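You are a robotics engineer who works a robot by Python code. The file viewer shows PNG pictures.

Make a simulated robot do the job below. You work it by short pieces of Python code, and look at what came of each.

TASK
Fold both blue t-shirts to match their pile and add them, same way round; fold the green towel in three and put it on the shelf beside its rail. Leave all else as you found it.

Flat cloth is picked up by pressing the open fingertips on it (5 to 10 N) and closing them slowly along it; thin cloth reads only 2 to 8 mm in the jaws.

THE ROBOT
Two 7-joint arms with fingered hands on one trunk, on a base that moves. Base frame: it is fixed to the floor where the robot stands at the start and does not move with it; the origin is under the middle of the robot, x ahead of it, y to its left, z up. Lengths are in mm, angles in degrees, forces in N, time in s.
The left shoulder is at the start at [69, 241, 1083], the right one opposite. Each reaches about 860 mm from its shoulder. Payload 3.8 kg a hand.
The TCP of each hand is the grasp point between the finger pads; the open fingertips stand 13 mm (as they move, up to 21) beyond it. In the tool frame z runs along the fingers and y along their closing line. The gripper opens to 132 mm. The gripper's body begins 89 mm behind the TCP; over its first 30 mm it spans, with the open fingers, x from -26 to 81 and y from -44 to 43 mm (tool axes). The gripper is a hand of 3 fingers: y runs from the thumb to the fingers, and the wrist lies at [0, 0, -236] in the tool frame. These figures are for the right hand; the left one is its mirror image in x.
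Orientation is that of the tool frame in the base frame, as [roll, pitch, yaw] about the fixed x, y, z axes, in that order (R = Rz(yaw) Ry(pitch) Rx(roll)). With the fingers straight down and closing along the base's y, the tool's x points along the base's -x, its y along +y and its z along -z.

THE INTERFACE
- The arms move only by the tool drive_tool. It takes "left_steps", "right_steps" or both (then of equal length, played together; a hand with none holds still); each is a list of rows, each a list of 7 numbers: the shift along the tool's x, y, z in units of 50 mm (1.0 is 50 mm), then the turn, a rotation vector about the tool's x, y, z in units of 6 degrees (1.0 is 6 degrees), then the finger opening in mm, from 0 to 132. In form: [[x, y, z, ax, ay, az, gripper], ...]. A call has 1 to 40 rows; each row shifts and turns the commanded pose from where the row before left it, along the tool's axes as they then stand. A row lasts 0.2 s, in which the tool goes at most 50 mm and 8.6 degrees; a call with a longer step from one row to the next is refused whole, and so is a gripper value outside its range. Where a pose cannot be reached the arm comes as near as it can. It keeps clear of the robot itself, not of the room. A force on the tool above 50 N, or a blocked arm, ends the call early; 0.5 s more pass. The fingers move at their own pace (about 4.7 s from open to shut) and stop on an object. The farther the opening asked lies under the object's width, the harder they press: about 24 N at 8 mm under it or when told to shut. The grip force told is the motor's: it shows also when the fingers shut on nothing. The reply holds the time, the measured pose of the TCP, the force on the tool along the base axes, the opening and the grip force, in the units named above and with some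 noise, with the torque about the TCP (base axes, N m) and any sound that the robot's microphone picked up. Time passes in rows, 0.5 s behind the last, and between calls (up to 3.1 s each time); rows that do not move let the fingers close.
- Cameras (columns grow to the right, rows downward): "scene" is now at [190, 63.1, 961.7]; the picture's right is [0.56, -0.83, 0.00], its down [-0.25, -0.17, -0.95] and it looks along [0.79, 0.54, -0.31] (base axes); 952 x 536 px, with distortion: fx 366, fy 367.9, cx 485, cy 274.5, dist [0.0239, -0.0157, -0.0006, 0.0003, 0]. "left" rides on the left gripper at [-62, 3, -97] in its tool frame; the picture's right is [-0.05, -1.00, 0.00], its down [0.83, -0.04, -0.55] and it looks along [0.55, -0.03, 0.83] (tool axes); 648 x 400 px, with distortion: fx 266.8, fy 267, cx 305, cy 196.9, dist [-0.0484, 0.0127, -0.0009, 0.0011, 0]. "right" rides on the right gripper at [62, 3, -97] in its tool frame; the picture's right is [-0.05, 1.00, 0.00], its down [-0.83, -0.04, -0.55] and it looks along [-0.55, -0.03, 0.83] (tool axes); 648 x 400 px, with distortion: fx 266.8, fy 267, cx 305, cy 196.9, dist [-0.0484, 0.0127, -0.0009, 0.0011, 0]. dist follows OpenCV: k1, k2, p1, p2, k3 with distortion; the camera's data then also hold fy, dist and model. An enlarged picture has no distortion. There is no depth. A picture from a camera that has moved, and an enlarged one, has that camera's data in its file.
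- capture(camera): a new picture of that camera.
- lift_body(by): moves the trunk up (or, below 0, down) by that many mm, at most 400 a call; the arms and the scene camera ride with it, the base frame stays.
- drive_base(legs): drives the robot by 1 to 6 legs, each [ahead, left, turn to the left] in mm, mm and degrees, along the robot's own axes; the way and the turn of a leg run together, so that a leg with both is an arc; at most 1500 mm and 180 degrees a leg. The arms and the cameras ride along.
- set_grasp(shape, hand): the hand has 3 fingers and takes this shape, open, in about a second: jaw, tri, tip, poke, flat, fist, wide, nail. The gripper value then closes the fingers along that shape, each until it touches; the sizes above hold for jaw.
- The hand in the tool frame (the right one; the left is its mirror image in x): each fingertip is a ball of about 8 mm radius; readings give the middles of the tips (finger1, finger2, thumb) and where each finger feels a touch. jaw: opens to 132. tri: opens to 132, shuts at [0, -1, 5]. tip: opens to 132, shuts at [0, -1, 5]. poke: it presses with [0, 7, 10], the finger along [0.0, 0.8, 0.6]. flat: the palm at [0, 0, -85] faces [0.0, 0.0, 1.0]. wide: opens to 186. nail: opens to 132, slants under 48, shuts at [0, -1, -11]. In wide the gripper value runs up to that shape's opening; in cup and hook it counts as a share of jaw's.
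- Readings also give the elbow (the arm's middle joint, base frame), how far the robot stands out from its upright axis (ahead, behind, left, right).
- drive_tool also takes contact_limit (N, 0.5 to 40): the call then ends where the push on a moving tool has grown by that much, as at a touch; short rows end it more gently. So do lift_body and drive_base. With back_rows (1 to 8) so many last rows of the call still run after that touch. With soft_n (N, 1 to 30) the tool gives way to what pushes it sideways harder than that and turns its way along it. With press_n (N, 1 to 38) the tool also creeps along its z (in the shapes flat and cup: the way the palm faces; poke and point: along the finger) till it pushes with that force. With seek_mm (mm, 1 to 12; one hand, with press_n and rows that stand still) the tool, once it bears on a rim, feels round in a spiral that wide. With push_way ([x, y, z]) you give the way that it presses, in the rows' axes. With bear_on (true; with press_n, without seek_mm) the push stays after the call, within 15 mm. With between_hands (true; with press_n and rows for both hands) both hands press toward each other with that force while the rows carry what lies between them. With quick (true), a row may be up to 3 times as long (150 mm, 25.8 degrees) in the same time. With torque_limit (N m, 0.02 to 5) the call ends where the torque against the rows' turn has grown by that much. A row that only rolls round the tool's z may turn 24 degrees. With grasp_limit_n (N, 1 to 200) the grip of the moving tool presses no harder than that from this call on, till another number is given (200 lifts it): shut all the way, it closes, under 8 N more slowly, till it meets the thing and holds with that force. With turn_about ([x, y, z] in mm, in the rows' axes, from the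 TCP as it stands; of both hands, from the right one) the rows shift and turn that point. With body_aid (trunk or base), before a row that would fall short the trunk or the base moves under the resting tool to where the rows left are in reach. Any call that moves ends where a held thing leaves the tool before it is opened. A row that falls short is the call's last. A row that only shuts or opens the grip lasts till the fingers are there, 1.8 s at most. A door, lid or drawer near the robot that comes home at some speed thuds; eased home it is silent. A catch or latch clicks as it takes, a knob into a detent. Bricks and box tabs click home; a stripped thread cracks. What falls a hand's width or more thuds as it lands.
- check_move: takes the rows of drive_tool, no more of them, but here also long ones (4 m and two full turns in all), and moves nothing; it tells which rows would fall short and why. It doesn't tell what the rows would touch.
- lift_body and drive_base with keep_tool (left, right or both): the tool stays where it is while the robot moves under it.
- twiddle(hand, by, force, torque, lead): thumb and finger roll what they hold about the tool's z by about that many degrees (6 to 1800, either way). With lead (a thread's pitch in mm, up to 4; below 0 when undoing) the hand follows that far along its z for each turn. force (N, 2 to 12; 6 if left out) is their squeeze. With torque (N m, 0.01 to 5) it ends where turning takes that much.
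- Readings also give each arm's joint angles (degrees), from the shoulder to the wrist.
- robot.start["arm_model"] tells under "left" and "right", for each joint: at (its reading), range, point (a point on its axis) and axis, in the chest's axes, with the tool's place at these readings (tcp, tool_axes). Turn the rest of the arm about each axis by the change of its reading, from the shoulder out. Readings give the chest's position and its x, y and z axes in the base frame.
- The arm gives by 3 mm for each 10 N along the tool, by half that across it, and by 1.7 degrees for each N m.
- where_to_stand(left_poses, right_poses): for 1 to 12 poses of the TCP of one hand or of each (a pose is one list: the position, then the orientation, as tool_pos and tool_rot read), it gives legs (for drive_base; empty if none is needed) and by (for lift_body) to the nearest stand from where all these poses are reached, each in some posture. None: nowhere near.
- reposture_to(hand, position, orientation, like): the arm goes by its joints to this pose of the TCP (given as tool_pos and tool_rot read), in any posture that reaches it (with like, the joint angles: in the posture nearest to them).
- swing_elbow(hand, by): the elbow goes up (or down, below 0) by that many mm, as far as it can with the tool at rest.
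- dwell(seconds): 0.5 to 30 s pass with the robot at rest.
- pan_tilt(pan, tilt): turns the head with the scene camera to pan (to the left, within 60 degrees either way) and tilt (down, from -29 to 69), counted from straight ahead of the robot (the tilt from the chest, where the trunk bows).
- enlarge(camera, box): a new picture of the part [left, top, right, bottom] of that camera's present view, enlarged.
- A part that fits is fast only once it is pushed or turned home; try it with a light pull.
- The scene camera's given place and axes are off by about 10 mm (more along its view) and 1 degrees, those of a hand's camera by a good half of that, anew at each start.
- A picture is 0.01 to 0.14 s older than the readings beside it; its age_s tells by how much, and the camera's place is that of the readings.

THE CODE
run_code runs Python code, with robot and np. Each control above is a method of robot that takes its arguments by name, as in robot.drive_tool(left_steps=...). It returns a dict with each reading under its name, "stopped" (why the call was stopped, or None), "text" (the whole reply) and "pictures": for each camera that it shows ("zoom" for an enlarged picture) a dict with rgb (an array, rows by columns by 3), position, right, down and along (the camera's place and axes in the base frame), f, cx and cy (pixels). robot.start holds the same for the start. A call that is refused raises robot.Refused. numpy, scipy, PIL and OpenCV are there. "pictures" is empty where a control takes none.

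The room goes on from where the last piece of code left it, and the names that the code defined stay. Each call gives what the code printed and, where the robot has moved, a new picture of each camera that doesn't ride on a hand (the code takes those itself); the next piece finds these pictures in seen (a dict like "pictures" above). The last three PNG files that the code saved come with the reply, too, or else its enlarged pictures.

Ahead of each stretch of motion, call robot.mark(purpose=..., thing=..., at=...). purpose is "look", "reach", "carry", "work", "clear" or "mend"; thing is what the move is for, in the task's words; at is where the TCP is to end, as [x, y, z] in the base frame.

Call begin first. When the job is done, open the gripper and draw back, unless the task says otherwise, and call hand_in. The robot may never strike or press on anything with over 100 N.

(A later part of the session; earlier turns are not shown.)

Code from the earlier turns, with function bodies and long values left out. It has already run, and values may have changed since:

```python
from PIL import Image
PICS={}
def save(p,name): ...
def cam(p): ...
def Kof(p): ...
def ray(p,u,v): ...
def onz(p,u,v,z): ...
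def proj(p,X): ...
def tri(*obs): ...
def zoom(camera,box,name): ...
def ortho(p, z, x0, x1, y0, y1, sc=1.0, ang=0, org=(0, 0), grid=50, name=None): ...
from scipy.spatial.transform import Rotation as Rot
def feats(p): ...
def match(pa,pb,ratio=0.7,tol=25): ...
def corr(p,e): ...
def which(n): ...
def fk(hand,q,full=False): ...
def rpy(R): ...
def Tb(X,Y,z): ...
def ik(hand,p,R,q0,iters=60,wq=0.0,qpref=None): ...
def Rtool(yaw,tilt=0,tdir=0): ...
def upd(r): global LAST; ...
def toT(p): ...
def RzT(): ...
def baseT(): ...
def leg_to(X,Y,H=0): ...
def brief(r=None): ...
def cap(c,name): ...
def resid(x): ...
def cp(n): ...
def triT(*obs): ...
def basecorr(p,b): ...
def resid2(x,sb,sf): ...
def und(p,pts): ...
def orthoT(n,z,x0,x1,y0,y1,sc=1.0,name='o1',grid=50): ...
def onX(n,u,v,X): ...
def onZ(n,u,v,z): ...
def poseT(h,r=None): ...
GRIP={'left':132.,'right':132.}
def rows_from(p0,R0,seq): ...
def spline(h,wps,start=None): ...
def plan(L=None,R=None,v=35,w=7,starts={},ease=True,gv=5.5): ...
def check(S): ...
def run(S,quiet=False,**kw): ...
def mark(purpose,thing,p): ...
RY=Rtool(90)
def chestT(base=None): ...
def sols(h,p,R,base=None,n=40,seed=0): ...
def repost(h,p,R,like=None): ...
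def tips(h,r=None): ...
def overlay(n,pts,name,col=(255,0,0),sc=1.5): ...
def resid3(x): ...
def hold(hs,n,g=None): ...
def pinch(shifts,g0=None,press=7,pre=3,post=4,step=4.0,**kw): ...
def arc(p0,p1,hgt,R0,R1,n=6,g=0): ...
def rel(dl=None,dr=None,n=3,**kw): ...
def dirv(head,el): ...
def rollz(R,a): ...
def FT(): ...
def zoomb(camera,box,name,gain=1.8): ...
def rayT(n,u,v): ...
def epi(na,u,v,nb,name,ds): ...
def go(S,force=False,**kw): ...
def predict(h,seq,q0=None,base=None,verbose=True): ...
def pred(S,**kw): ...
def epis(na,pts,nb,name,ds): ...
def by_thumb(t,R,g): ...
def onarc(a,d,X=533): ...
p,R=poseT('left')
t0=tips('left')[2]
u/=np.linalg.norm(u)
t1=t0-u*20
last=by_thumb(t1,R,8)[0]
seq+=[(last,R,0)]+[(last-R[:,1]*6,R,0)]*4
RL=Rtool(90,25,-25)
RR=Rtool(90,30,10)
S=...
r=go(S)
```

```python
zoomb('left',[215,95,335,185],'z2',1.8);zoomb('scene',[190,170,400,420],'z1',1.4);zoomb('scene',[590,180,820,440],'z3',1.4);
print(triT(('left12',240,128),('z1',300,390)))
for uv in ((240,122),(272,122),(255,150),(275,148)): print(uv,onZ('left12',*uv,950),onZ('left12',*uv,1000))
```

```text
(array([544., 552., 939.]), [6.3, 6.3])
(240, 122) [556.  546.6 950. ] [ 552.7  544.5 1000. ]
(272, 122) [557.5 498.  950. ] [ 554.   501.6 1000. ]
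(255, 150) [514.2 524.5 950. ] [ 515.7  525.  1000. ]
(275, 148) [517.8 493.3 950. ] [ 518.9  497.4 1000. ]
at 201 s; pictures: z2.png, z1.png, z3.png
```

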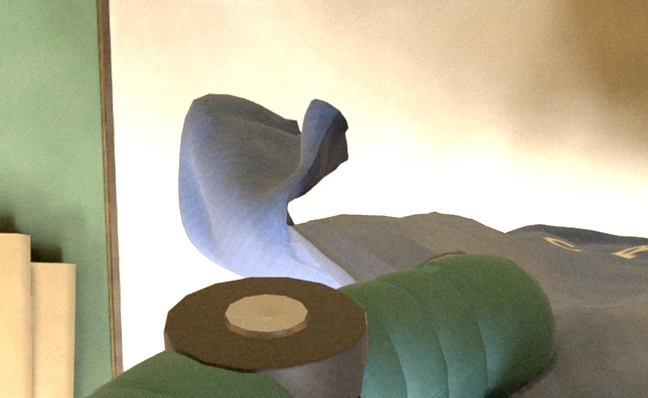

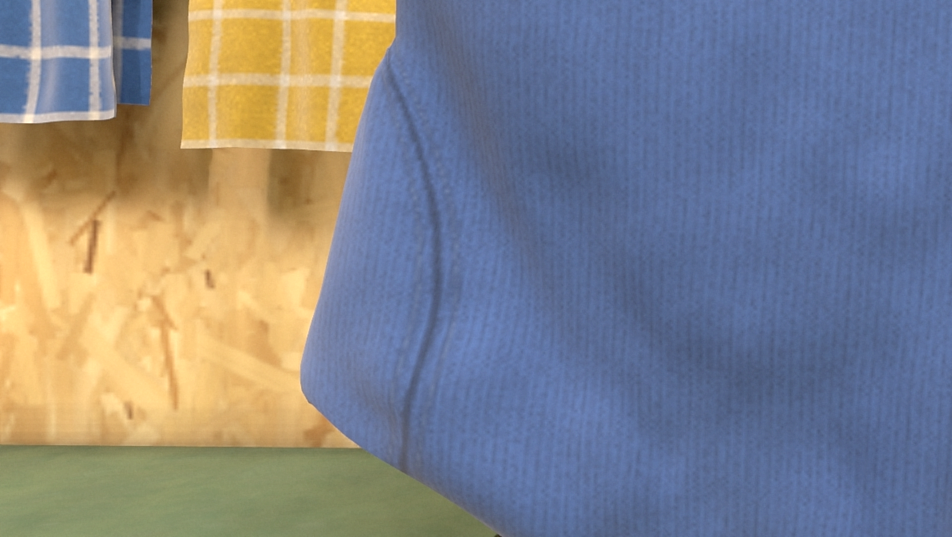

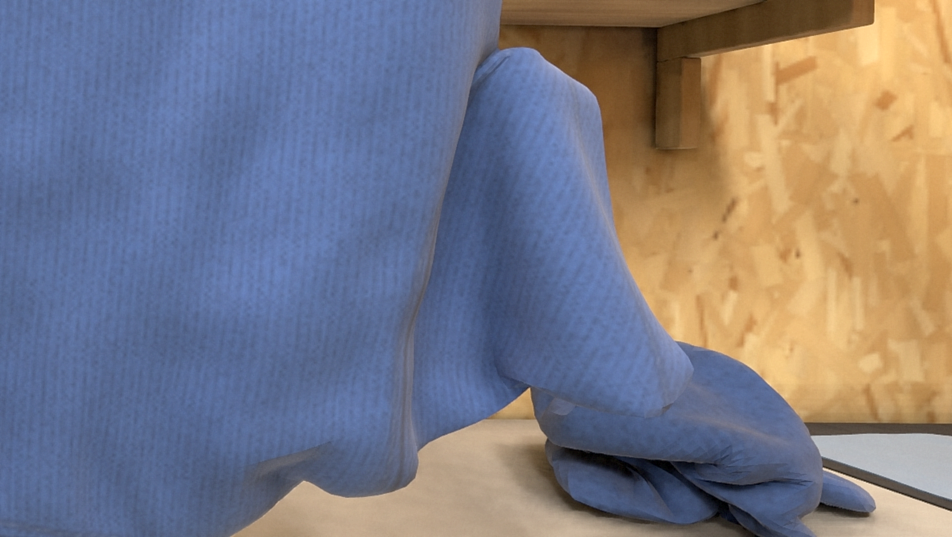

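```python
Yr,Yl=128,472
def TR(t): return Rtool(90,t,0)
Rw0=[((420,140,1325),TR(22),0),((338,Yr,1295),TR(12),0)]
Lw0=[((420,486,1263),TR(18),0),((338,Yl,1233),TR(10),0)]
Rw1=[((375,Yr,1240),TR(12),0),((490,Yr,1140),TR(12),0),((610,Yr,1022),TR(14),0),((725,Yr,900),TR(18),0),((797,Yr,830),TR(22),0)]
Lw1=[((370,Yl,1178),TR(10),0),((475,Yl,1080),TR(10),0),((590,Yl,963),TR(10),0),((690,Yl,852),TR(10),0),((735,Yl,826),TR(10),0)]
SA=plan(L=Lw0,R=Rw0,v=18);SB=plan(L=Lw1,R=Rw1,v=28,starts={h:SA[h][-1] for h in SA})
SS={h:SA[h]+SB[h] for h in SA};print(len(SS['left']));P=pred(SS)
print(check({h:s[:40] for h,s in SS.items()}))
print([o[3].round(0).tolist() for o in P['right'][-8:]])
print([round(float(np.linalg.norm(a[0]-b[0]))) for a,b in zip(SS['left'],SS['right'])])
```

```text
36
left max err 0.3 lowest elbow [ 463.  653. 1117.] end elbow [ 463.  653. 1117.] end q [113.  44. -90.  65. -87.  71. -44.]
right max err 36.6 lowest elbow [ 455.  -11. 1125.] end elbow [ 455.  -11. 1125.] end q [113.  51. -97.  63.  91. -56. -49.]
right hand would fall short: row 4, 5, 6, 7, 8, 10, 34, 35, 36 (row 4: joint 1, 6 at its end (1 is at the shoulder); short by 9.0 mm and 1.0 degrees; another posture of the arm reaches the last pose; with body_aid the robot looks for a place from which the rows are in reach)
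left fingertips at the last pose, as now bent (base frame): [[642.0, 610.0, 824.0], [619.0, 607.0, 820.0], [632.0, 602.0, 822.0]]
right fingertips at the last pose, as now bent (base frame): [[745.0, 285.0, 820.0], [766.0, 290.0, 829.0], [755.0, 284.0, 827.0]]
[[607.0, 128.0, 1183.0], [623.0, 128.0, 1163.0], [639.0, 128.0, 1142.0], [655.0, 128.0, 1121.0], [671.0, 128.0, 1101.0], [686.0, 128.0, 1080.0], [701.0, 128.0, 1059.0], [709.0, 128.0, 1049.0]]
[353, 353, 352, 352, 352, 351, 351, 351, 350, 350, 350, 350, 350, 350, 350, 350, 350, 350, 350, 350, 350, 350, 350, 350, 350, 350, 350, 350, 350, 350, 350, 349, 348, 348, 349, 350]
at 204 s; pictures: scene
```

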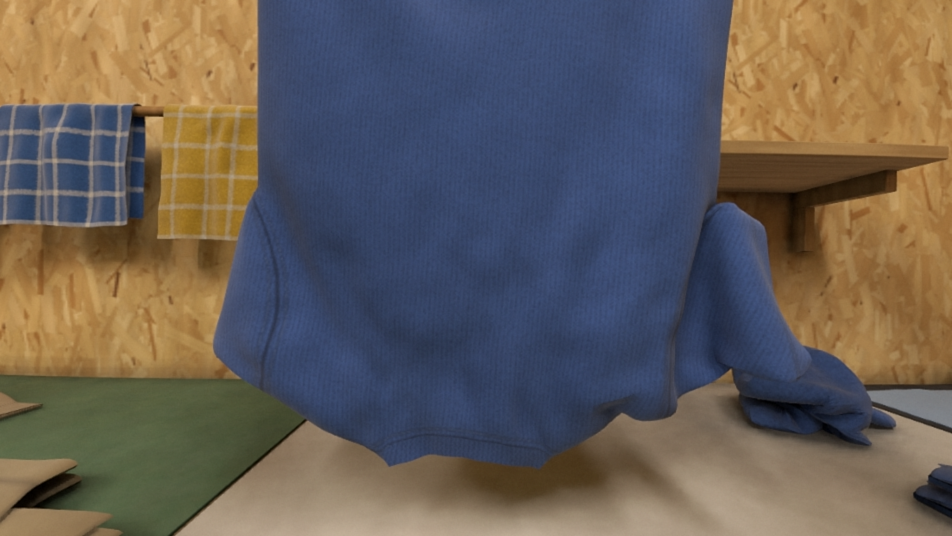

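```python
def lean(R,deg,head):
    d=np.radians(head);return Rot.from_rotvec(np.cross([0,0,-1.],[np.cos(d),np.sin(d),0])*np.radians(deg)).as_matrix()@R
for t0,l0,te in ((28,15,24),(35,15,28),(35,22,32)):
    Rw0=[((420,140,1320),lean(TR(t0),l0*.7,90),0),((338,Yr,1290),lean(TR(t0),l0,90),0)]
    Rw1=[((375,Yr,1240),lean(TR(t0-3),l0,90),0),((490,Yr,1140),lean(TR(22),l0*.7,90),0),((610,Yr,1022),lean(TR(20),l0*.3,90),0),((725,Yr,900),TR(te-3),0),((797,Yr,830),TR(te),0)]
    Lw0=[((420,486,1258),TR(20),0),((338,Yl,1228),TR(14),0)]
    SA=plan(L=Lw0,R=Rw0,v=18);SB=plan(L=Lw1,R=Rw1,v=28,starts={h:SA[h][-1] for h in SA})
    SS={h:SA[h]+SB[h] for h in SA};print(t0,l0,te,len(SS['left']));P=pred(SS)
    print([l for l in check({h:s[:40] for h,s in SS.items()}).split('\n') if 'fingertips' not in l])
```

```text
28 15 24 36
left max err 0.2 lowest elbow [ 463.  655. 1110.] end elbow [ 463.  655. 1110.] end q [111.  44. -88.  65. -89.  72. -44.]
right max err 0.2 lowest elbow [ 451.  -21. 1116.] end elbow [ 451.  -21. 1116.] end q [111.  52. -93.  66.  85. -57. -46.]
['every row is in reach']
35 15 28 36
left max err 0.2 lowest elbow [ 463.  655. 1110.] end elbow [ 463.  655. 1110.] end q [111.  44. -88.  65. -89.  72. -44.]
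right max err 0.2 lowest elbow [ 446.  -33. 1115.] end elbow [ 446.  -33. 1115.] end q [110.  54. -92.  72.  79. -54. -41.]
['every row is in reach']
35 22 32 36
left max err 0.2 lowest elbow [ 463.  655. 1110.] end elbow [ 463.  655. 1110.] end q [111.  44. -88.  65. -89.  72. -44.]
right max err 0.2 lowest elbow [ 442.  -41. 1121.] end elbow [ 442.  -41. 1121.] end q [111.  56. -96.  76.  73. -50. -34.]
['every row is in reach']
at 205 s; pictures: scene
```

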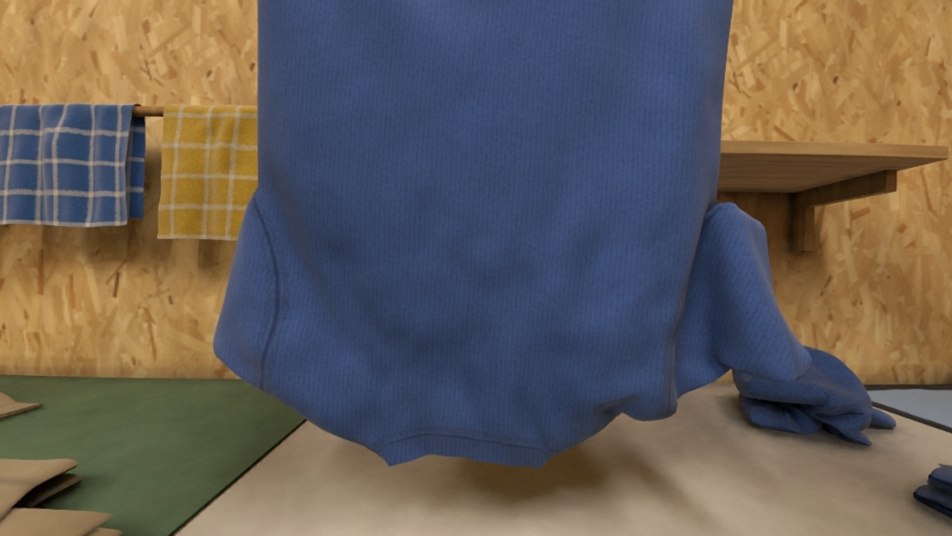

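```python
t0,l0,te=28,15,24
Rw0=[((420,140,1320),lean(TR(t0),l0*.7,90),0),((338,Yr,1290),lean(TR(t0),l0,90),0)]
Rw1=[((375,Yr,1240),lean(TR(t0-3),l0,90),0),((490,Yr,1140),lean(TR(22),l0*.7,90),0),((610,Yr,1022),lean(TR(20),l0*.3,90),0),((725,Yr,900),TR(te-3),0),((797,Yr,830),TR(te),0)]
SA=plan(L=Lw0,R=Rw0,v=18);SB=plan(L=Lw1,R=Rw1,v=28,starts={h:SA[h][-1] for h in SA})
SS={h:SA[h]+SB[h] for h in SA}
mark('carry','blue t-shirt, laid flat print down',(797,Yr,830))
r=go(SS)
r=upd(robot.pan_tilt(pan=0,tilt=30))
cap('left','left12');cap('right','right13');cap('scene','s14');orthoT('s14',805,300,950,-50,620,1.3,'o1');
```

```text
t 212.8 stopped None baseT [ 68.5 336.7   0.1] chest [36.2, 350.5, 1091.0]
  left T [737.  470.5 826.4] z [ 0.18 -0.   -0.98] y [ 0.  1. -0.] F [-0.73 -1.08 -0.2 ] gap 0.0 grip 23.6 q [109.8, 43.9, -83.7, 64.9, -91.6, 74.0, -44.3] elb [ 464.  655. 1101.]
  right T [795.7 129.3 829.6] z [ 0.41 -0.   -0.91] y [ 0.  1. -0.] F [-0.51  2.04  0.3 ] gap 0.0 grip 24.1 q [105.9, 52.0, -83.0, 66.5, 79.0, -61.6, -46.8] elb [ 450.  -26. 1095.]
at 214 s; pictures: scene, right13.png, s14.png, o1.png
```

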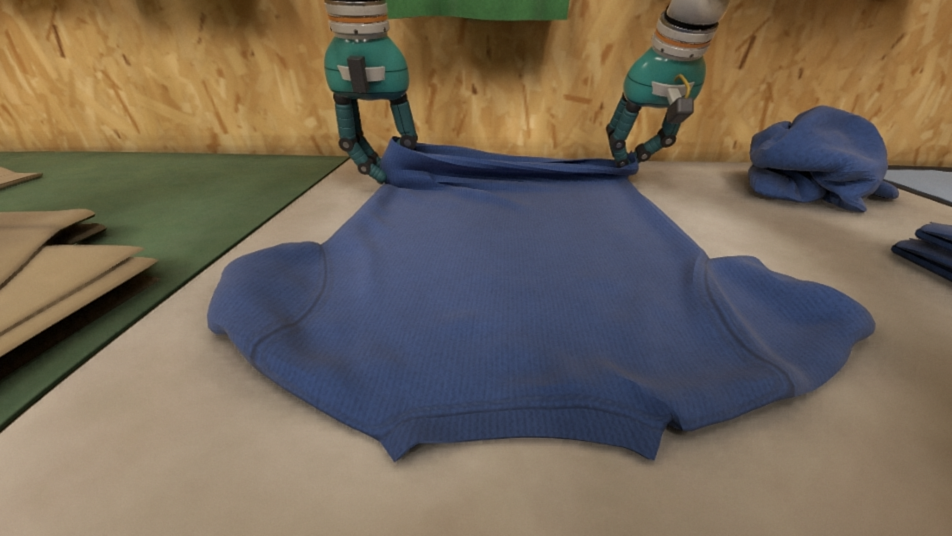

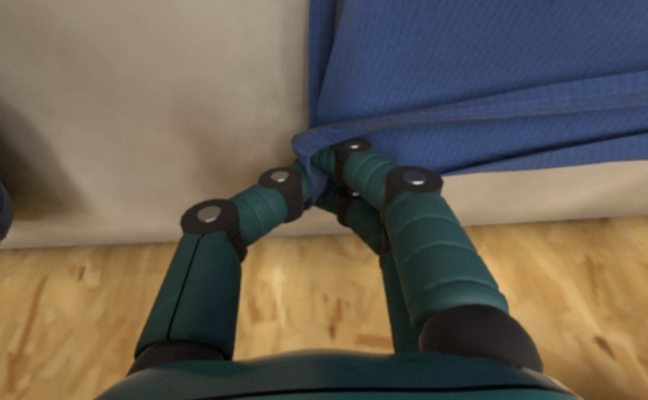

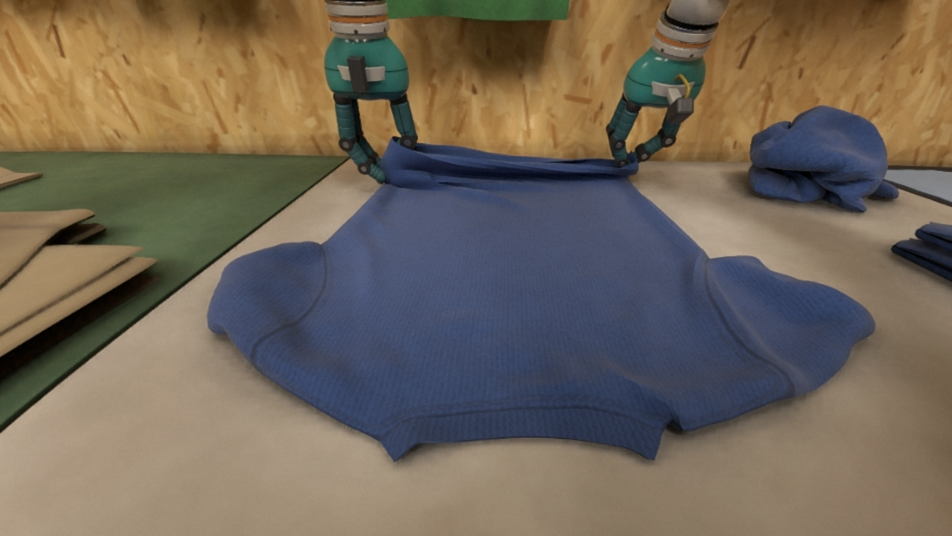

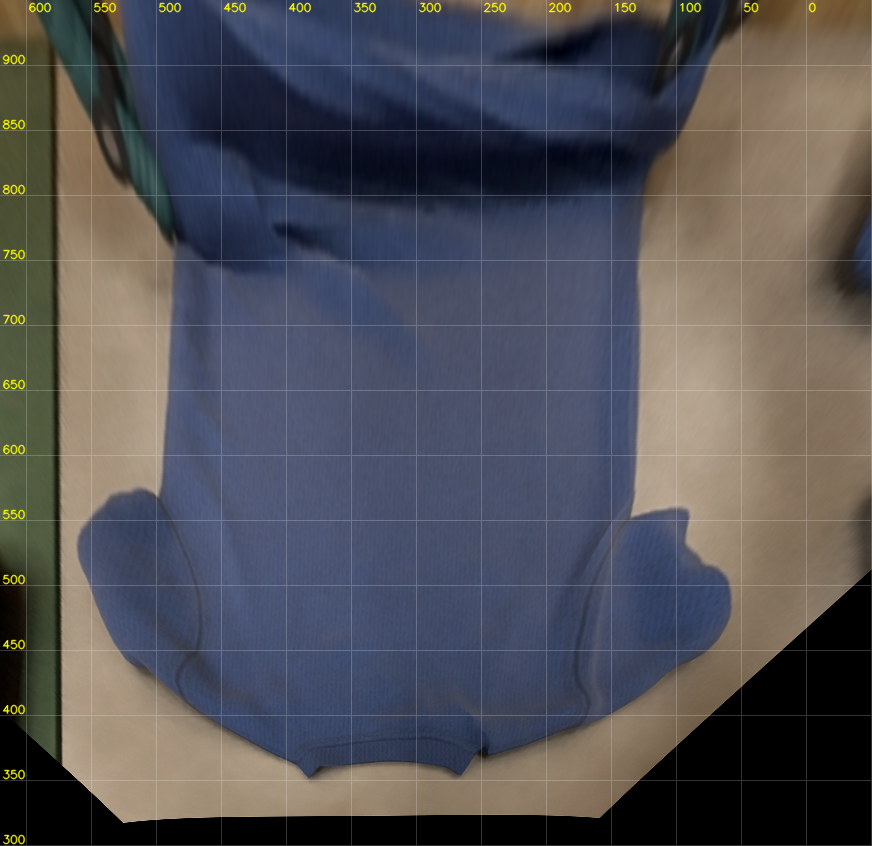

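```python
def wts(L=None,R=None):
    kw={}
    if L: kw['left_poses']=[[float(x) for x in list(Tb(*p))+list(rpy(RzT()@Rm))] for p,Rm in L]
    if R: kw['right_poses']=[[float(x) for x in list(Tb(*p))+list(rpy(RzT()@Rm))] for p,Rm in R]
    r=robot.where_to_stand(**kw);return r['legs'],r['by']
for X in (760,800,840,880,920,1000):
    print(X,wts(L=[((X,520,830),RY)],R=[((X,150,830),RY)]))
# chest outline from earlier side views
for n,pts in (('right10',[(110,112),(100,190),(60,215),(95,232),(20,245)]),('right9',[(140,137),(127,210),(95,225)])):
    for uv in pts:
        o,w=rayT(n,*uv);print(n,uv,(o+w*(336-o[1])/w[1]).round(0))
```

```text
760 ([[150.0, -150.0, 0.0]], 0.0)
800 ([[150.0, -150.0, 0.0]], 0.0)
840 ([[150.0, -150.0, 0.0]], 0.0)
880 (None, None)
920 (None, None)
1000 (None, None)
right10 (110, 112) [234. 336. 988.]
right10 (100, 190) [-1960.   336.   -83.]
right10 (60, 215) [1215.  336. 1353.]
right10 (95, 232) [1749.  336. 1727.]
right10 (20, 245) [ 902.  336. 1215.]
right9 (140, 137) [269. 336. 999.]
right9 (127, 210) [-95. 336. 709.]
right9 (95, 225) [-2304.   336.  -526.]
at 214 s; pictures: scene
```

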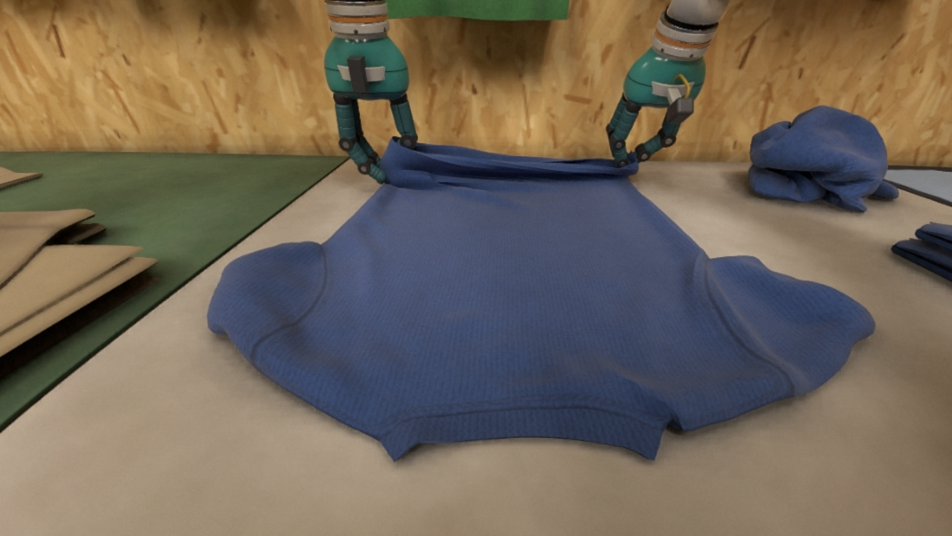

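```python
save(PICS['left12'],'left12');save(PICS['left9'],'left9');save(PICS['left11'],'left11')
```

```text
at 214 s; pictures: left12.png, left9.png, left11.png
```

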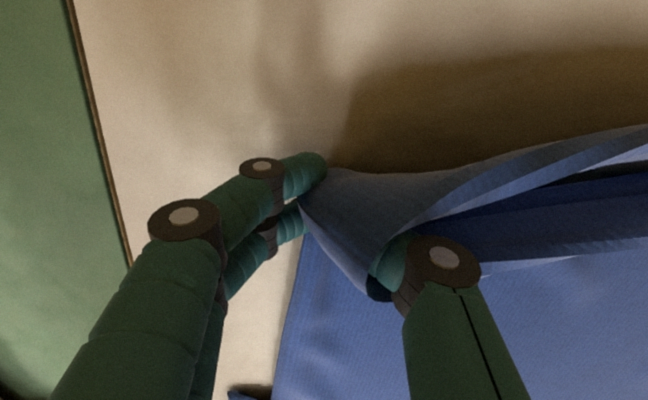

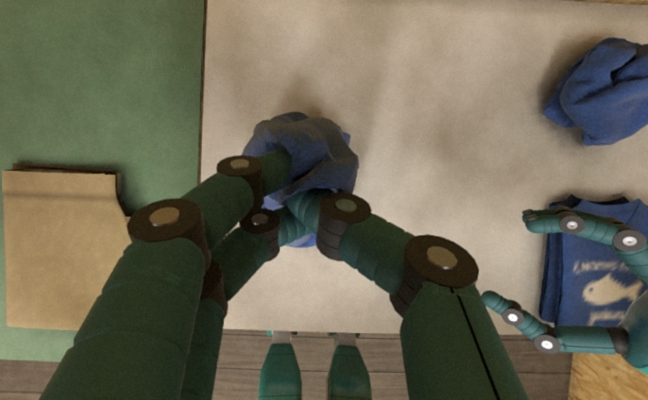

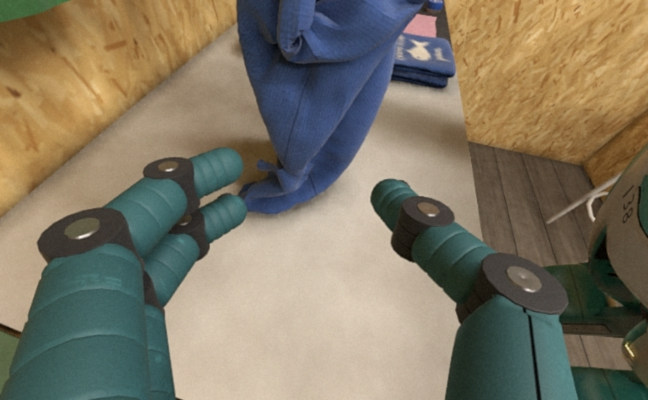

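```python
for uv in [(645,145),(600,240),(590,290),(600,330),(620,365),(640,380),(545,290),(575,370)]:
    o,w=rayT('left11',*uv);print(uv,(o+w*(336-o[1])/w[1]).round(0),(o+w*(420-o[1])/w[1]).round(0))
```

```text
(645, 145) [300. 336. 989.] [ 380.  420. 1033.]
(600, 240) [239. 336. 881.] [343. 420. 968.]
(590, 290) [171. 336. 788.] [302. 420. 911.]
(600, 330) [ 76. 336. 691.] [244. 420. 852.]
(620, 365) [-48. 336. 583.] [169. 420. 787.]
(640, 380) [-116.  336.  543.] [128. 420. 763.]
(545, 290) [205. 336. 760.] [322. 420. 894.]
(575, 370) [-48. 336. 490.] [168. 420. 730.]
at 214 s; pictures: none, as the robot has not moved
```

```python
mark('reach','hem corners of the blue t-shirt',poseT('left')[0])
r=upd(robot.drive_base(legs=[leg_to(158,312)],keep_tool='both'));brief()
pl,Rl=poseT('left')
Lw=[((737,452,858),Rtool(115,10,0),0),((738,400,878),Rtool(150,8,20),0),((742,350,862),Rtool(185,10,50),0),((748,326,836),Rtool(205,12,60),0)]
S=plan(L=Lw,v=18,w=7.5);pred(S);print(len(S['left']),check(S))
```

```text
t 217.0 stopped None baseT [160.66 313.63   0.1 ] chest [130.6, 344.5, 1090.9]
  left T [738.7 472.5 826.2] z [ 0.18 -0.   -0.98] y [-0.  1. -0.] F [ 0.17 -1.16 -0.2 ] gap 0.0 grip 24.0 q [109.2, 59.0, -86.2, 94.9, -94.6, 72.4, -28.5] elb [ 522.  707. 1122.]
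  right T [797.6 130.8 829.8] z [ 0.41  0.   -0.91] y [-0.01  1.    0.  ] F [-0.31  2.    0.2 ] gap 0.0 grip 23.9 q [106.3, 61.6, -85.3, 94.8, 71.1, -64.4, -26.3] elb [ 517.  -96. 1113.]
left max err 0.3 lowest elbow [ 565.  532. 1116.] end elbow [ 565.  532. 1116.] end q [117.  28. -88.  67. -91.  86.  89.]
17 every row is in reach
left fingertips at the last pose, as now bent (base frame): [[662.0, 478.0, 833.0], [675.0, 458.0, 831.0], [674.0, 472.0, 832.0]]
at 217 s; pictures: scene
```

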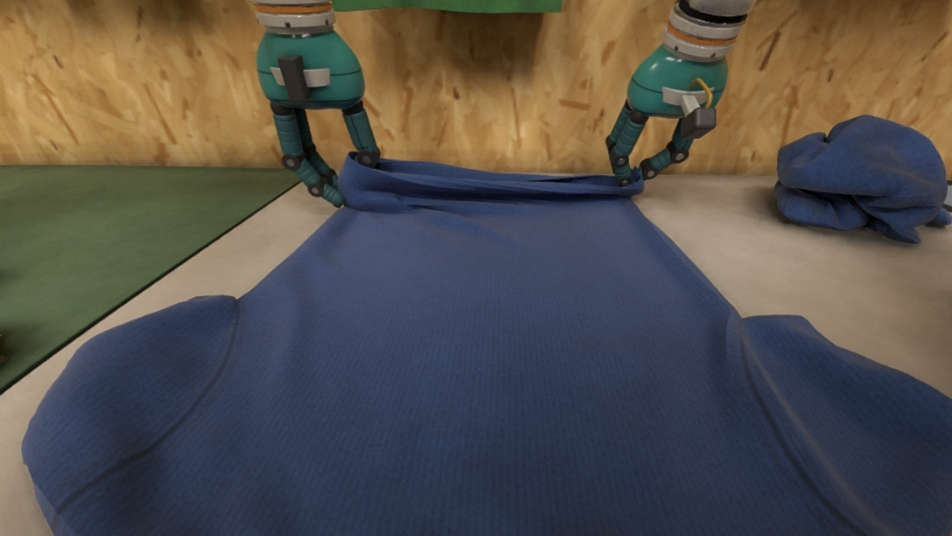

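```python
pl,Rl=poseT('left')
Lw=[((738,478,826),Rl,36),((765,480,831),Rtool(90,5,0),42),((790,482,843),Rtool(90,5,0),45),((770,485,885),Rtool(85,10,0),50)]
S1=plan(L=Lw,v=16)
Lw2=[((640,380,960),Rtool(45,15,-45),60),((520,170,935),Rtool(5,15,-85),65)]
S2=plan(L=Lw2,v=35,starts={'left':S1['left'][-1]})
SS={'left':S1['left']+S2['left']};pred(SS);print(len(SS['left']),check(SS).split('\n')[0])
mark('clear','left hem corner of the blue t-shirt',(770,485,885))
r=go(S1)
if r: cap('left','left12');zoomb('scene',[230,110,690,290],'z1',1.4)
```

```text
left max err 0.2 lowest elbow [ 536.  681. 1117.] end elbow [ 558.  527. 1169.] end q [125.  29. -75. 106. -84.  74. -70.]
29 every row is in reach
t 221.1 stopped None baseT [160.76 313.61   0.1 ] chest [130.6, 344.7, 1090.9]
  left T [769.9 485.3 885.2] z [ 0.17  0.   -0.98] y [0.08 1.   0.02] F [-0.14 -0.69 -0.5 ] gap 50.4 grip 0.1 q [113.6, 58.9, -83.0, 86.9, -89.4, 78.3, -41.5] elb [ 524.  700. 1143.]
  right T [797.6 131.1 830.1] z [ 0.41  0.   -0.91] y [-0.01  1.    0.  ] F [-0.1   1.55  0.3 ] gap 0.0 grip 23.9 q [106.3, 61.6, -85.3, 94.9, 71.1, -64.4, -26.3] elb [ 517.  -95. 1113.]
at 222 s; pictures: scene, left12.png, z1.png
```

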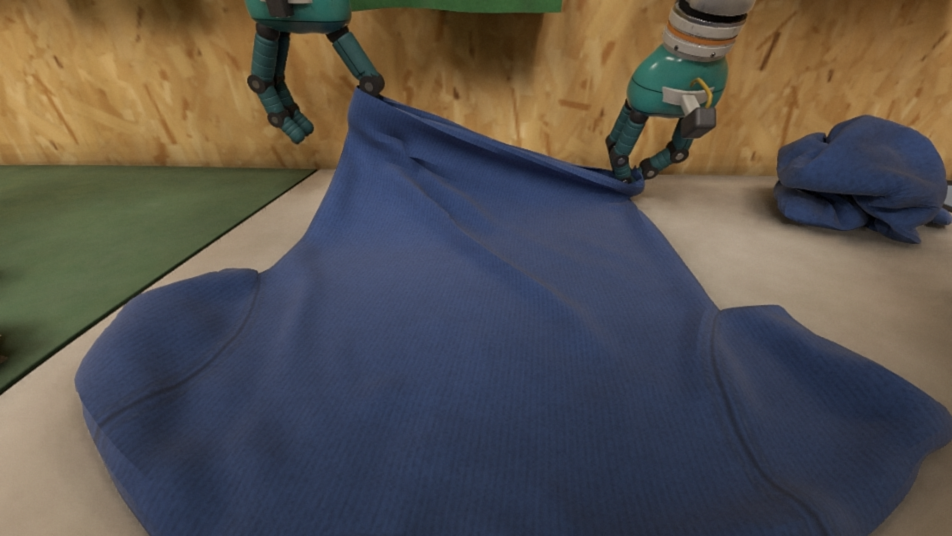

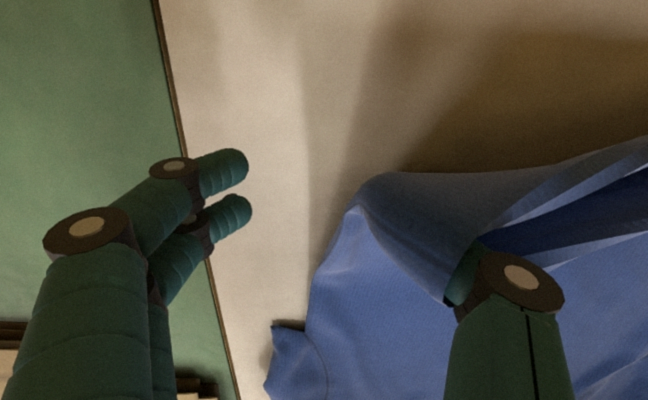

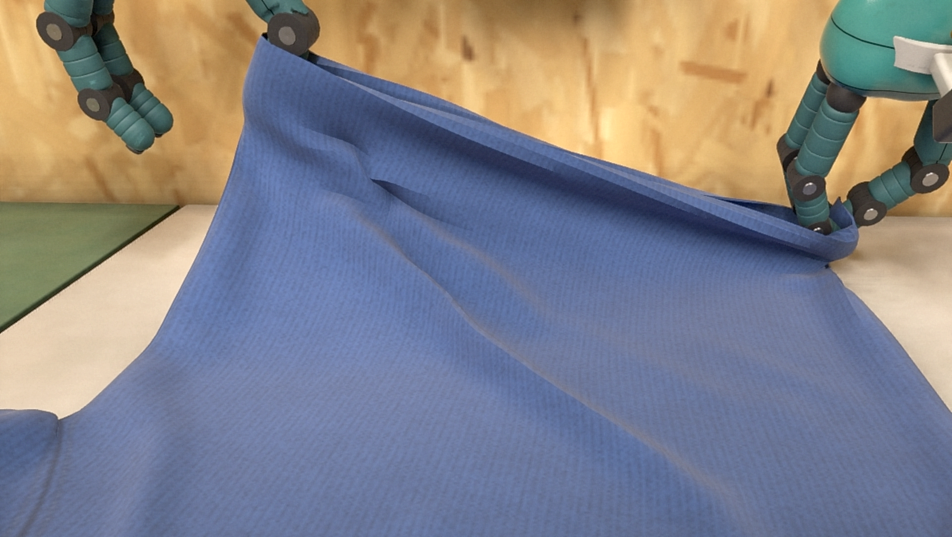

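```python
R1=lean(Rtool(90,5,0),22,-90)
Lw=[((778,465,848),lean(Rtool(90,5,0),10,-90),55),((782,432,836),R1,62),((782,432,862),R1,66),((778,440,895),R1,70)]
S1=plan(L=Lw,v=15);pred(S1)
r=go(S1)
if r: cap('left','left12');zoomb('scene',[230,60,690,290],'z1',1.4)
```

```text
left max err 0.2 lowest elbow [ 527.  699. 1089.] end elbow [ 520.  711. 1115.] end q [106.  59. -73.  79. -73.  71. -48.]
t 224.3 stopped None baseT [160.76 313.61   0.1 ] chest [130.7, 344.8, 1090.3]
  left T [777.7 440.  894.9] z [ 0.09 -0.38 -0.92] y [ 0.    0.93 -0.38] F [-0.31 -0.04 -0.7 ] gap 68.9 grip 0.1 q [106.7, 59.4, -73.9, 79.0, -73.0, 70.5, -48.2] elb [ 521.  711. 1116.]
  right T [797.6 130.9 830.1] z [ 0.41  0.   -0.91] y [-0.01  1.    0.  ] F [ 0.26  0.76 -0.1 ] gap 0.0 grip 24.2 q [106.5, 61.7, -85.3, 94.9, 71.1, -64.5, -26.3] elb [ 517.  -96. 1113.]
at 224 s; pictures: scene, left12.png, z1.png
```

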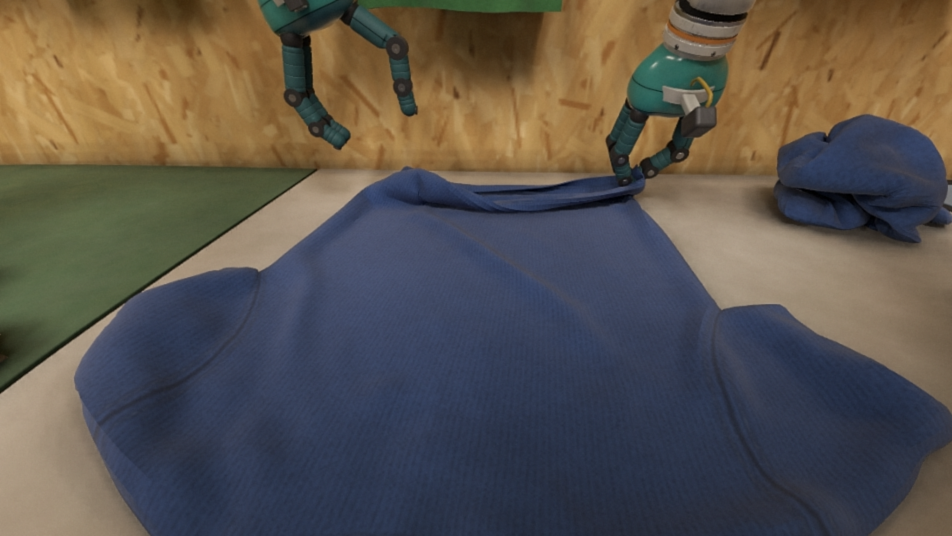

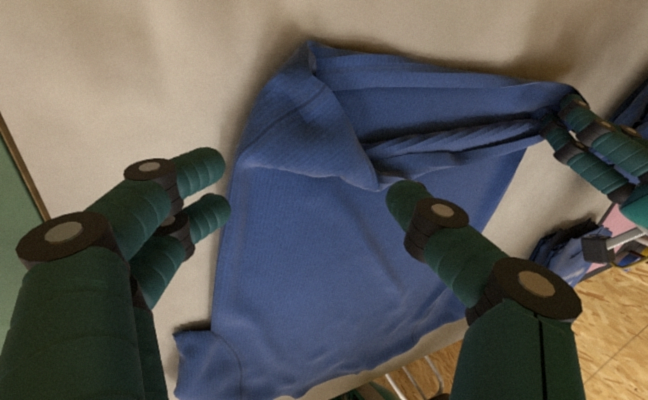

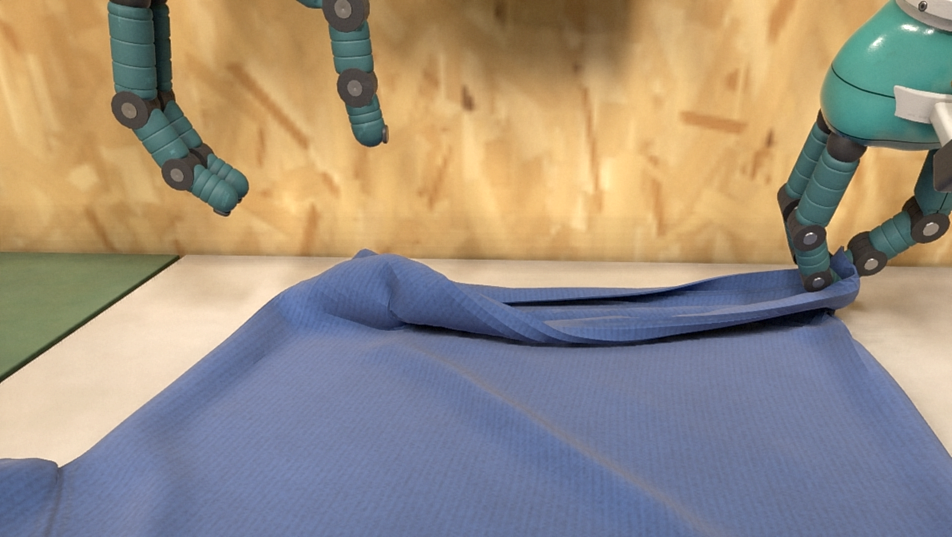

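```python
a=orthoT('left12',806,300,950,-50,620,1.0,None);cap('scene','s14');b=orthoT('s14',806,300,950,-50,620,1.0,None)
Image.fromarray(np.concatenate([a,b],1)).save('o1.png')
mark('reach','right sleeve of the blue t-shirt',(500,110,830))
S2=plan(L=[((680,360,965),Rtool(45,18,-60),68),((530,170,940),Rtool(3,18,-87),68)],v=35);pred(S2)
r=go(S2)
if r: cap('left','left13');orthoT('left13',812,330,700,-30,330,2.4,'o2',grid=25)
```

```text
left max err 0.2 lowest elbow [ 519.  713. 1121.] end elbow [ 560.  540. 1157.] end q [123.  31. -73. 106. -85.  73. -74.]
t 227.8 stopped None baseT [160.76 313.61   0.1 ] chest [130.8, 345.0, 1090.3]
  left T [529.9 169.9 940.4] z [ 0.02 -0.31 -0.95] y [1.   0.05 0.  ] F [-0.16  0.75  0.2 ] gap 68.4 grip 0.1 q [122.2, 30.6, -72.5, 106.1, -84.9, 73.5, -74.1] elb [ 561.  540. 1156.]
  right T [797.7 131.2 830.1] z [ 0.41  0.   -0.91] y [-0.01  1.    0.  ] F [0.35 0.74 0.3 ] gap 0.0 grip 24.1 q [106.5, 61.7, -85.3, 94.9, 71.1, -64.5, -26.3] elb [ 517.  -96. 1113.]
at 228 s; pictures: scene, o1.png, left13.png, o2.png
```

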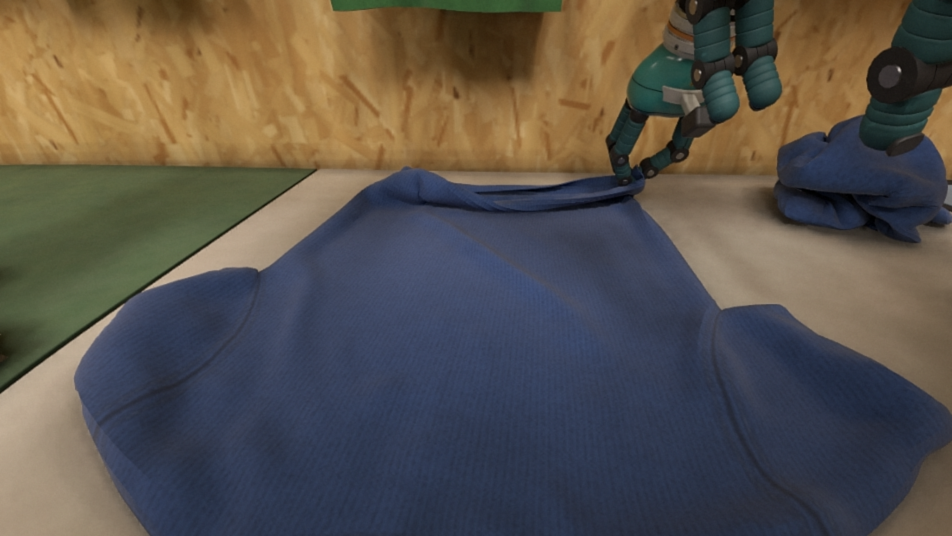

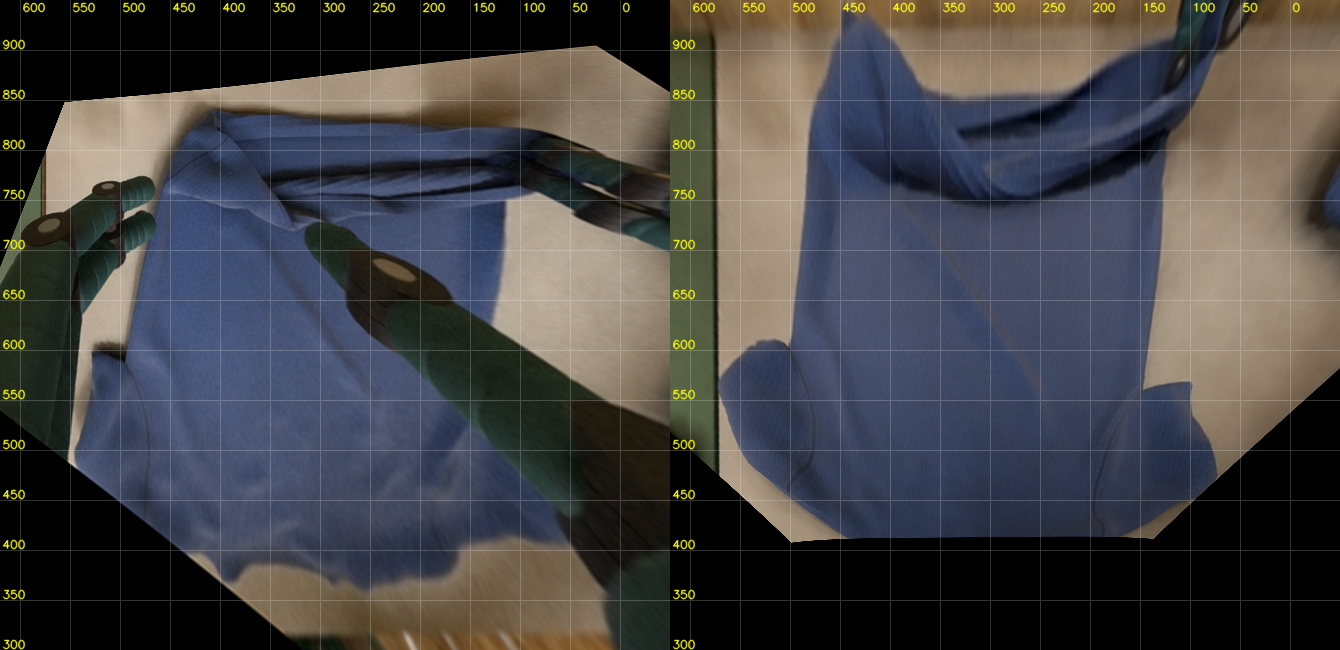

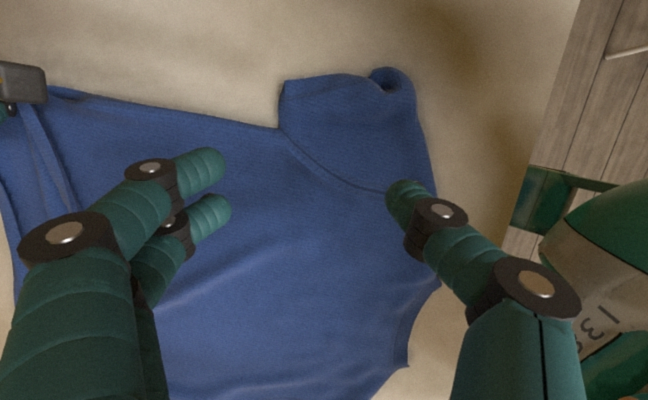

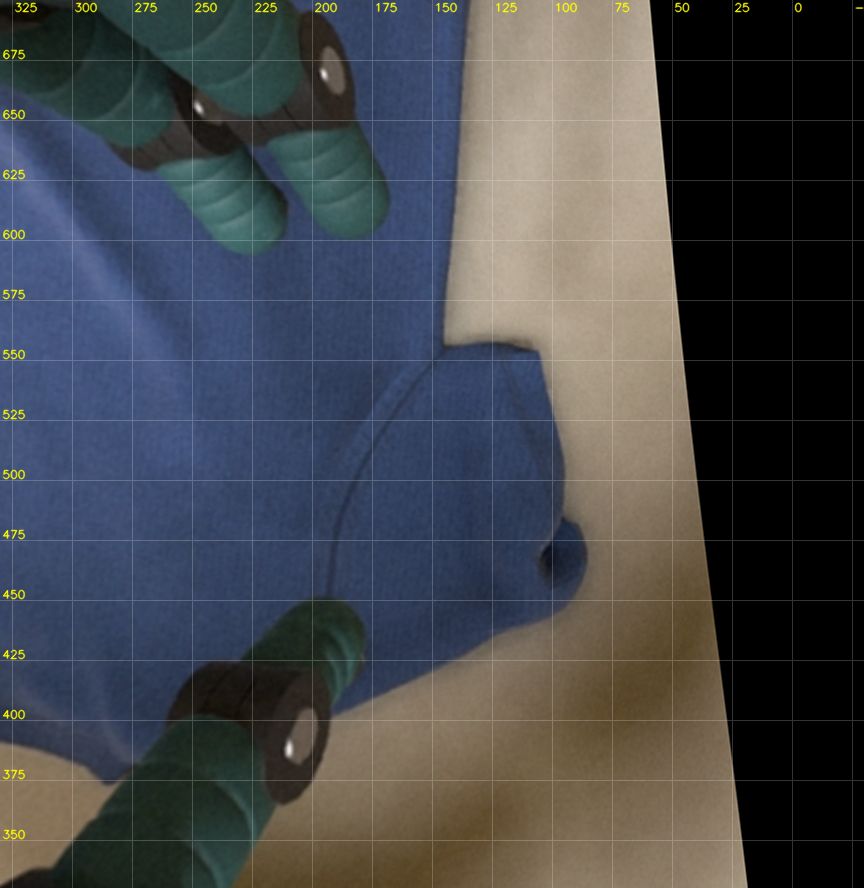

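```python
def softpinch(hs,shift={},rise=5,step=5.0,gmin=16,post=3,**kw):
    S={}
    for h in hs:
        p,R=poseT(h);G0=GRIP[h];d=np.array(shift.get(h,(0,0,0)),float)
        gs=list(np.arange(G0-step,gmin-0.1,-step));gl=gs[-1] if gs else G0
        seq=[(p+d*(G0-g)/G0,R,g) for g in gs];pe=p+d*(G0-gl)/G0;up=np.array([0,0,rise])
        seq+=[(pe+up*0.3,R,0),(pe+up*0.7,R,0)]+[(pe+up,R,0)]*post
        S[h]=seq
    n=max(len(s) for s in S.values())
    for h in S: S[h]=S[h][:1]*(n-len(S[h]))+S[h]
    return run(S,**kw)
Rp=Rtool(-6,3,-96)
S=plan(L=[((497,124,865),Rtool(-4,8,-94),62),((492,117,816.5),Rp,60)],v=22);pred(S)
r=go(S)
if r:
    print(r['left_fingertips']);cap('left','left13')
    if abs(r['left_force'][2])<4:
        mark('work','pinch the right sleeve of the blue t-shirt',(492,117,821))
        r=softpinch(['left']);print(r['left_fingertips']);cap('left','left14')
```

```text
left max err 0.2 lowest elbow [ 540.  420. 1106.] end elbow [ 540.  420. 1106.] end q [121.   8. -85.  87. -88.  76. -81.]
t 229.7 stopped None baseT [160.76 313.61   0.1 ] chest [130.7, 344.9, 1090.7]
  left T [492.3 117.5 816.5] z [-0.   -0.05 -1.  ] y [ 0.99 -0.11  0.  ] F [-0.31  0.47  0.1 ] gap 61.6 grip 0.1 q [120.9, 7.7, -84.9, 87.8, -88.1, 76.0, -81.0] elb [ 540.  421. 1108.]
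  right T [797.7 131.1 830.1] z [ 0.41  0.   -0.91] y [-0.01  1.    0.  ] F [0.18 0.88 0.4 ] gap 0.0 grip 23.6 q [106.4, 61.6, -85.3, 94.9, 71.1, -64.5, -26.3] elb [ 518.  -95. 1113.]
[[-12.1, 38.8, 4.3], [11.9, 38.8, 4.8], [0.7, -40.2, 3.7]]
t 233.8 stopped None baseT [160.76 313.61   0.1 ] chest [130.7, 344.8, 1090.6]
  left T [492.2 117.6 821.4] z [-0.   -0.06 -1.  ] y [ 0.99 -0.11  0.  ] F [-0.23  0.35 -0.3 ] gap 7.5 grip 24.1 q [121.4, 7.9, -84.5, 88.0, -87.8, 76.4, -80.9] elb [ 540.  422. 1111.]
  right T [797.6 130.9 830. ] z [ 0.41  0.   -0.91] y [-0.01  1.    0.  ] F [0.04 0.71 0.3 ] gap 0.0 grip 24.2 q [106.4, 61.6, -85.3, 94.9, 71.1, -64.5, -26.3] elb [ 517.  -96. 1113.]
[[-12.3, 7.2, 3.1], [12.3, 5.6, 3.3], [-0.2, -5.2, 0.3]]
at 234 s; pictures: scene, left13.png, left14.png
```

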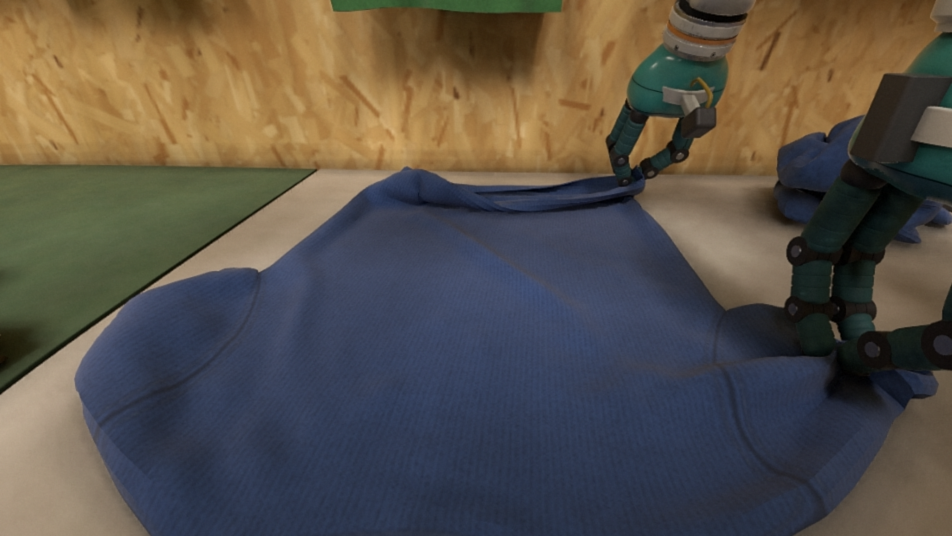

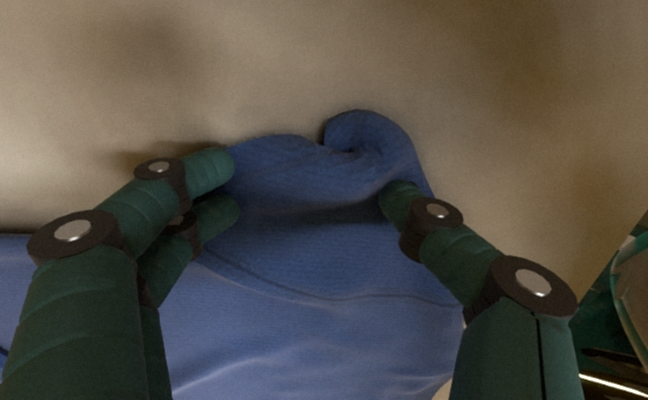

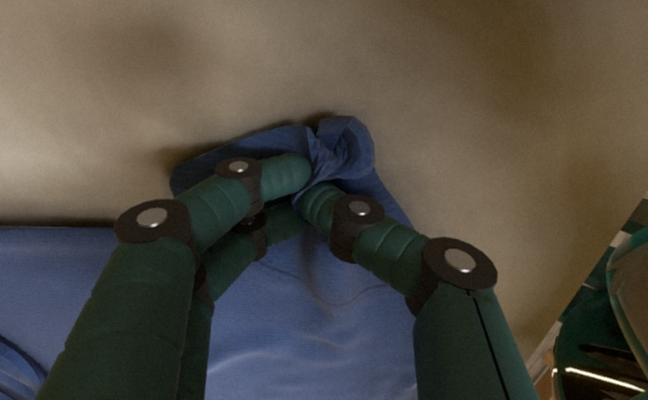

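```python
SF=dict(O=np.array([574,320.]),a=-6.)
def sf(u,v,z):
    a=np.radians(SF['a']);return np.array([SF['O'][0]+u*np.cos(a)-v*np.sin(a),SF['O'][1]+u*np.sin(a)+v*np.cos(a),z])
def tosf(p):
    a=np.radians(SF['a']);d=np.array(p[:2])-SF['O'];return np.array([d[0]*np.cos(a)+d[1]*np.sin(a),-d[0]*np.sin(a)+d[1]*np.cos(a)]).round(1)
pl,Rl=poseT('left');pr,Rr=poseT('right');print(tosf(pl),tosf(pr))
Lw=arc(pl,sf(-60,0,836),72,Rl,Rtool(-6,42,-96))
Rw=arc(pr,sf(238,-28,836),42,Rr,lean(Rtool(-6,14,-6),18,-96))
S=plan(L=Lw,R=Rw,v=20,w=6.5);pred(S);print(len(S['left']))
mark('work','fold the right side of the blue t-shirt',Lw[-1][0])
r=go(S)
if r: cap('left','left13');cap('right','right13');cap('scene','s14');orthoT('s14',808,380,950,0,620,1.3,'o1')
```

```text
[ -60.2 -209.8] [ 242.2 -164.7]
left max err 0.1 lowest elbow [ 471.  773. 1057.] end elbow [ 471.  773. 1057.] end q [  88.   68.  -73.  132.  -91.   42. -108.]
right max err 0.2 lowest elbow [ 565.  118. 1086.] end elbow [ 565.  118. 1086.] end q [113.  22. -81.  53.  72. -92.  60.]
16
t 237.5 stopped None baseT [160.76 313.61   0.1 ] chest [130.7, 344.7, 1091.0]
  left T [513.4 325.7 836.8] z [-0.07 -0.66 -0.74] y [ 0.99 -0.1  -0.  ] F [ 0.   0.  -0.5] gap 5.7 grip 24.4 q [87.9, 68.2, -72.9, 131.8, -91.3, 41.7, -107.2] elb [ 472.  773. 1059.]
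  right T [806.9 267.7 836.2] z [ 0.21 -0.33 -0.92] y [ 0.97 -0.03  0.23] F [0.2  0.47 0.2 ] gap 0.0 grip 23.9 q [112.8, 22.2, -80.9, 53.3, 71.8, -92.5, 59.7] elb [ 564.  118. 1086.]
at 238 s; pictures: scene, right13.png, s14.png, o1.png
```

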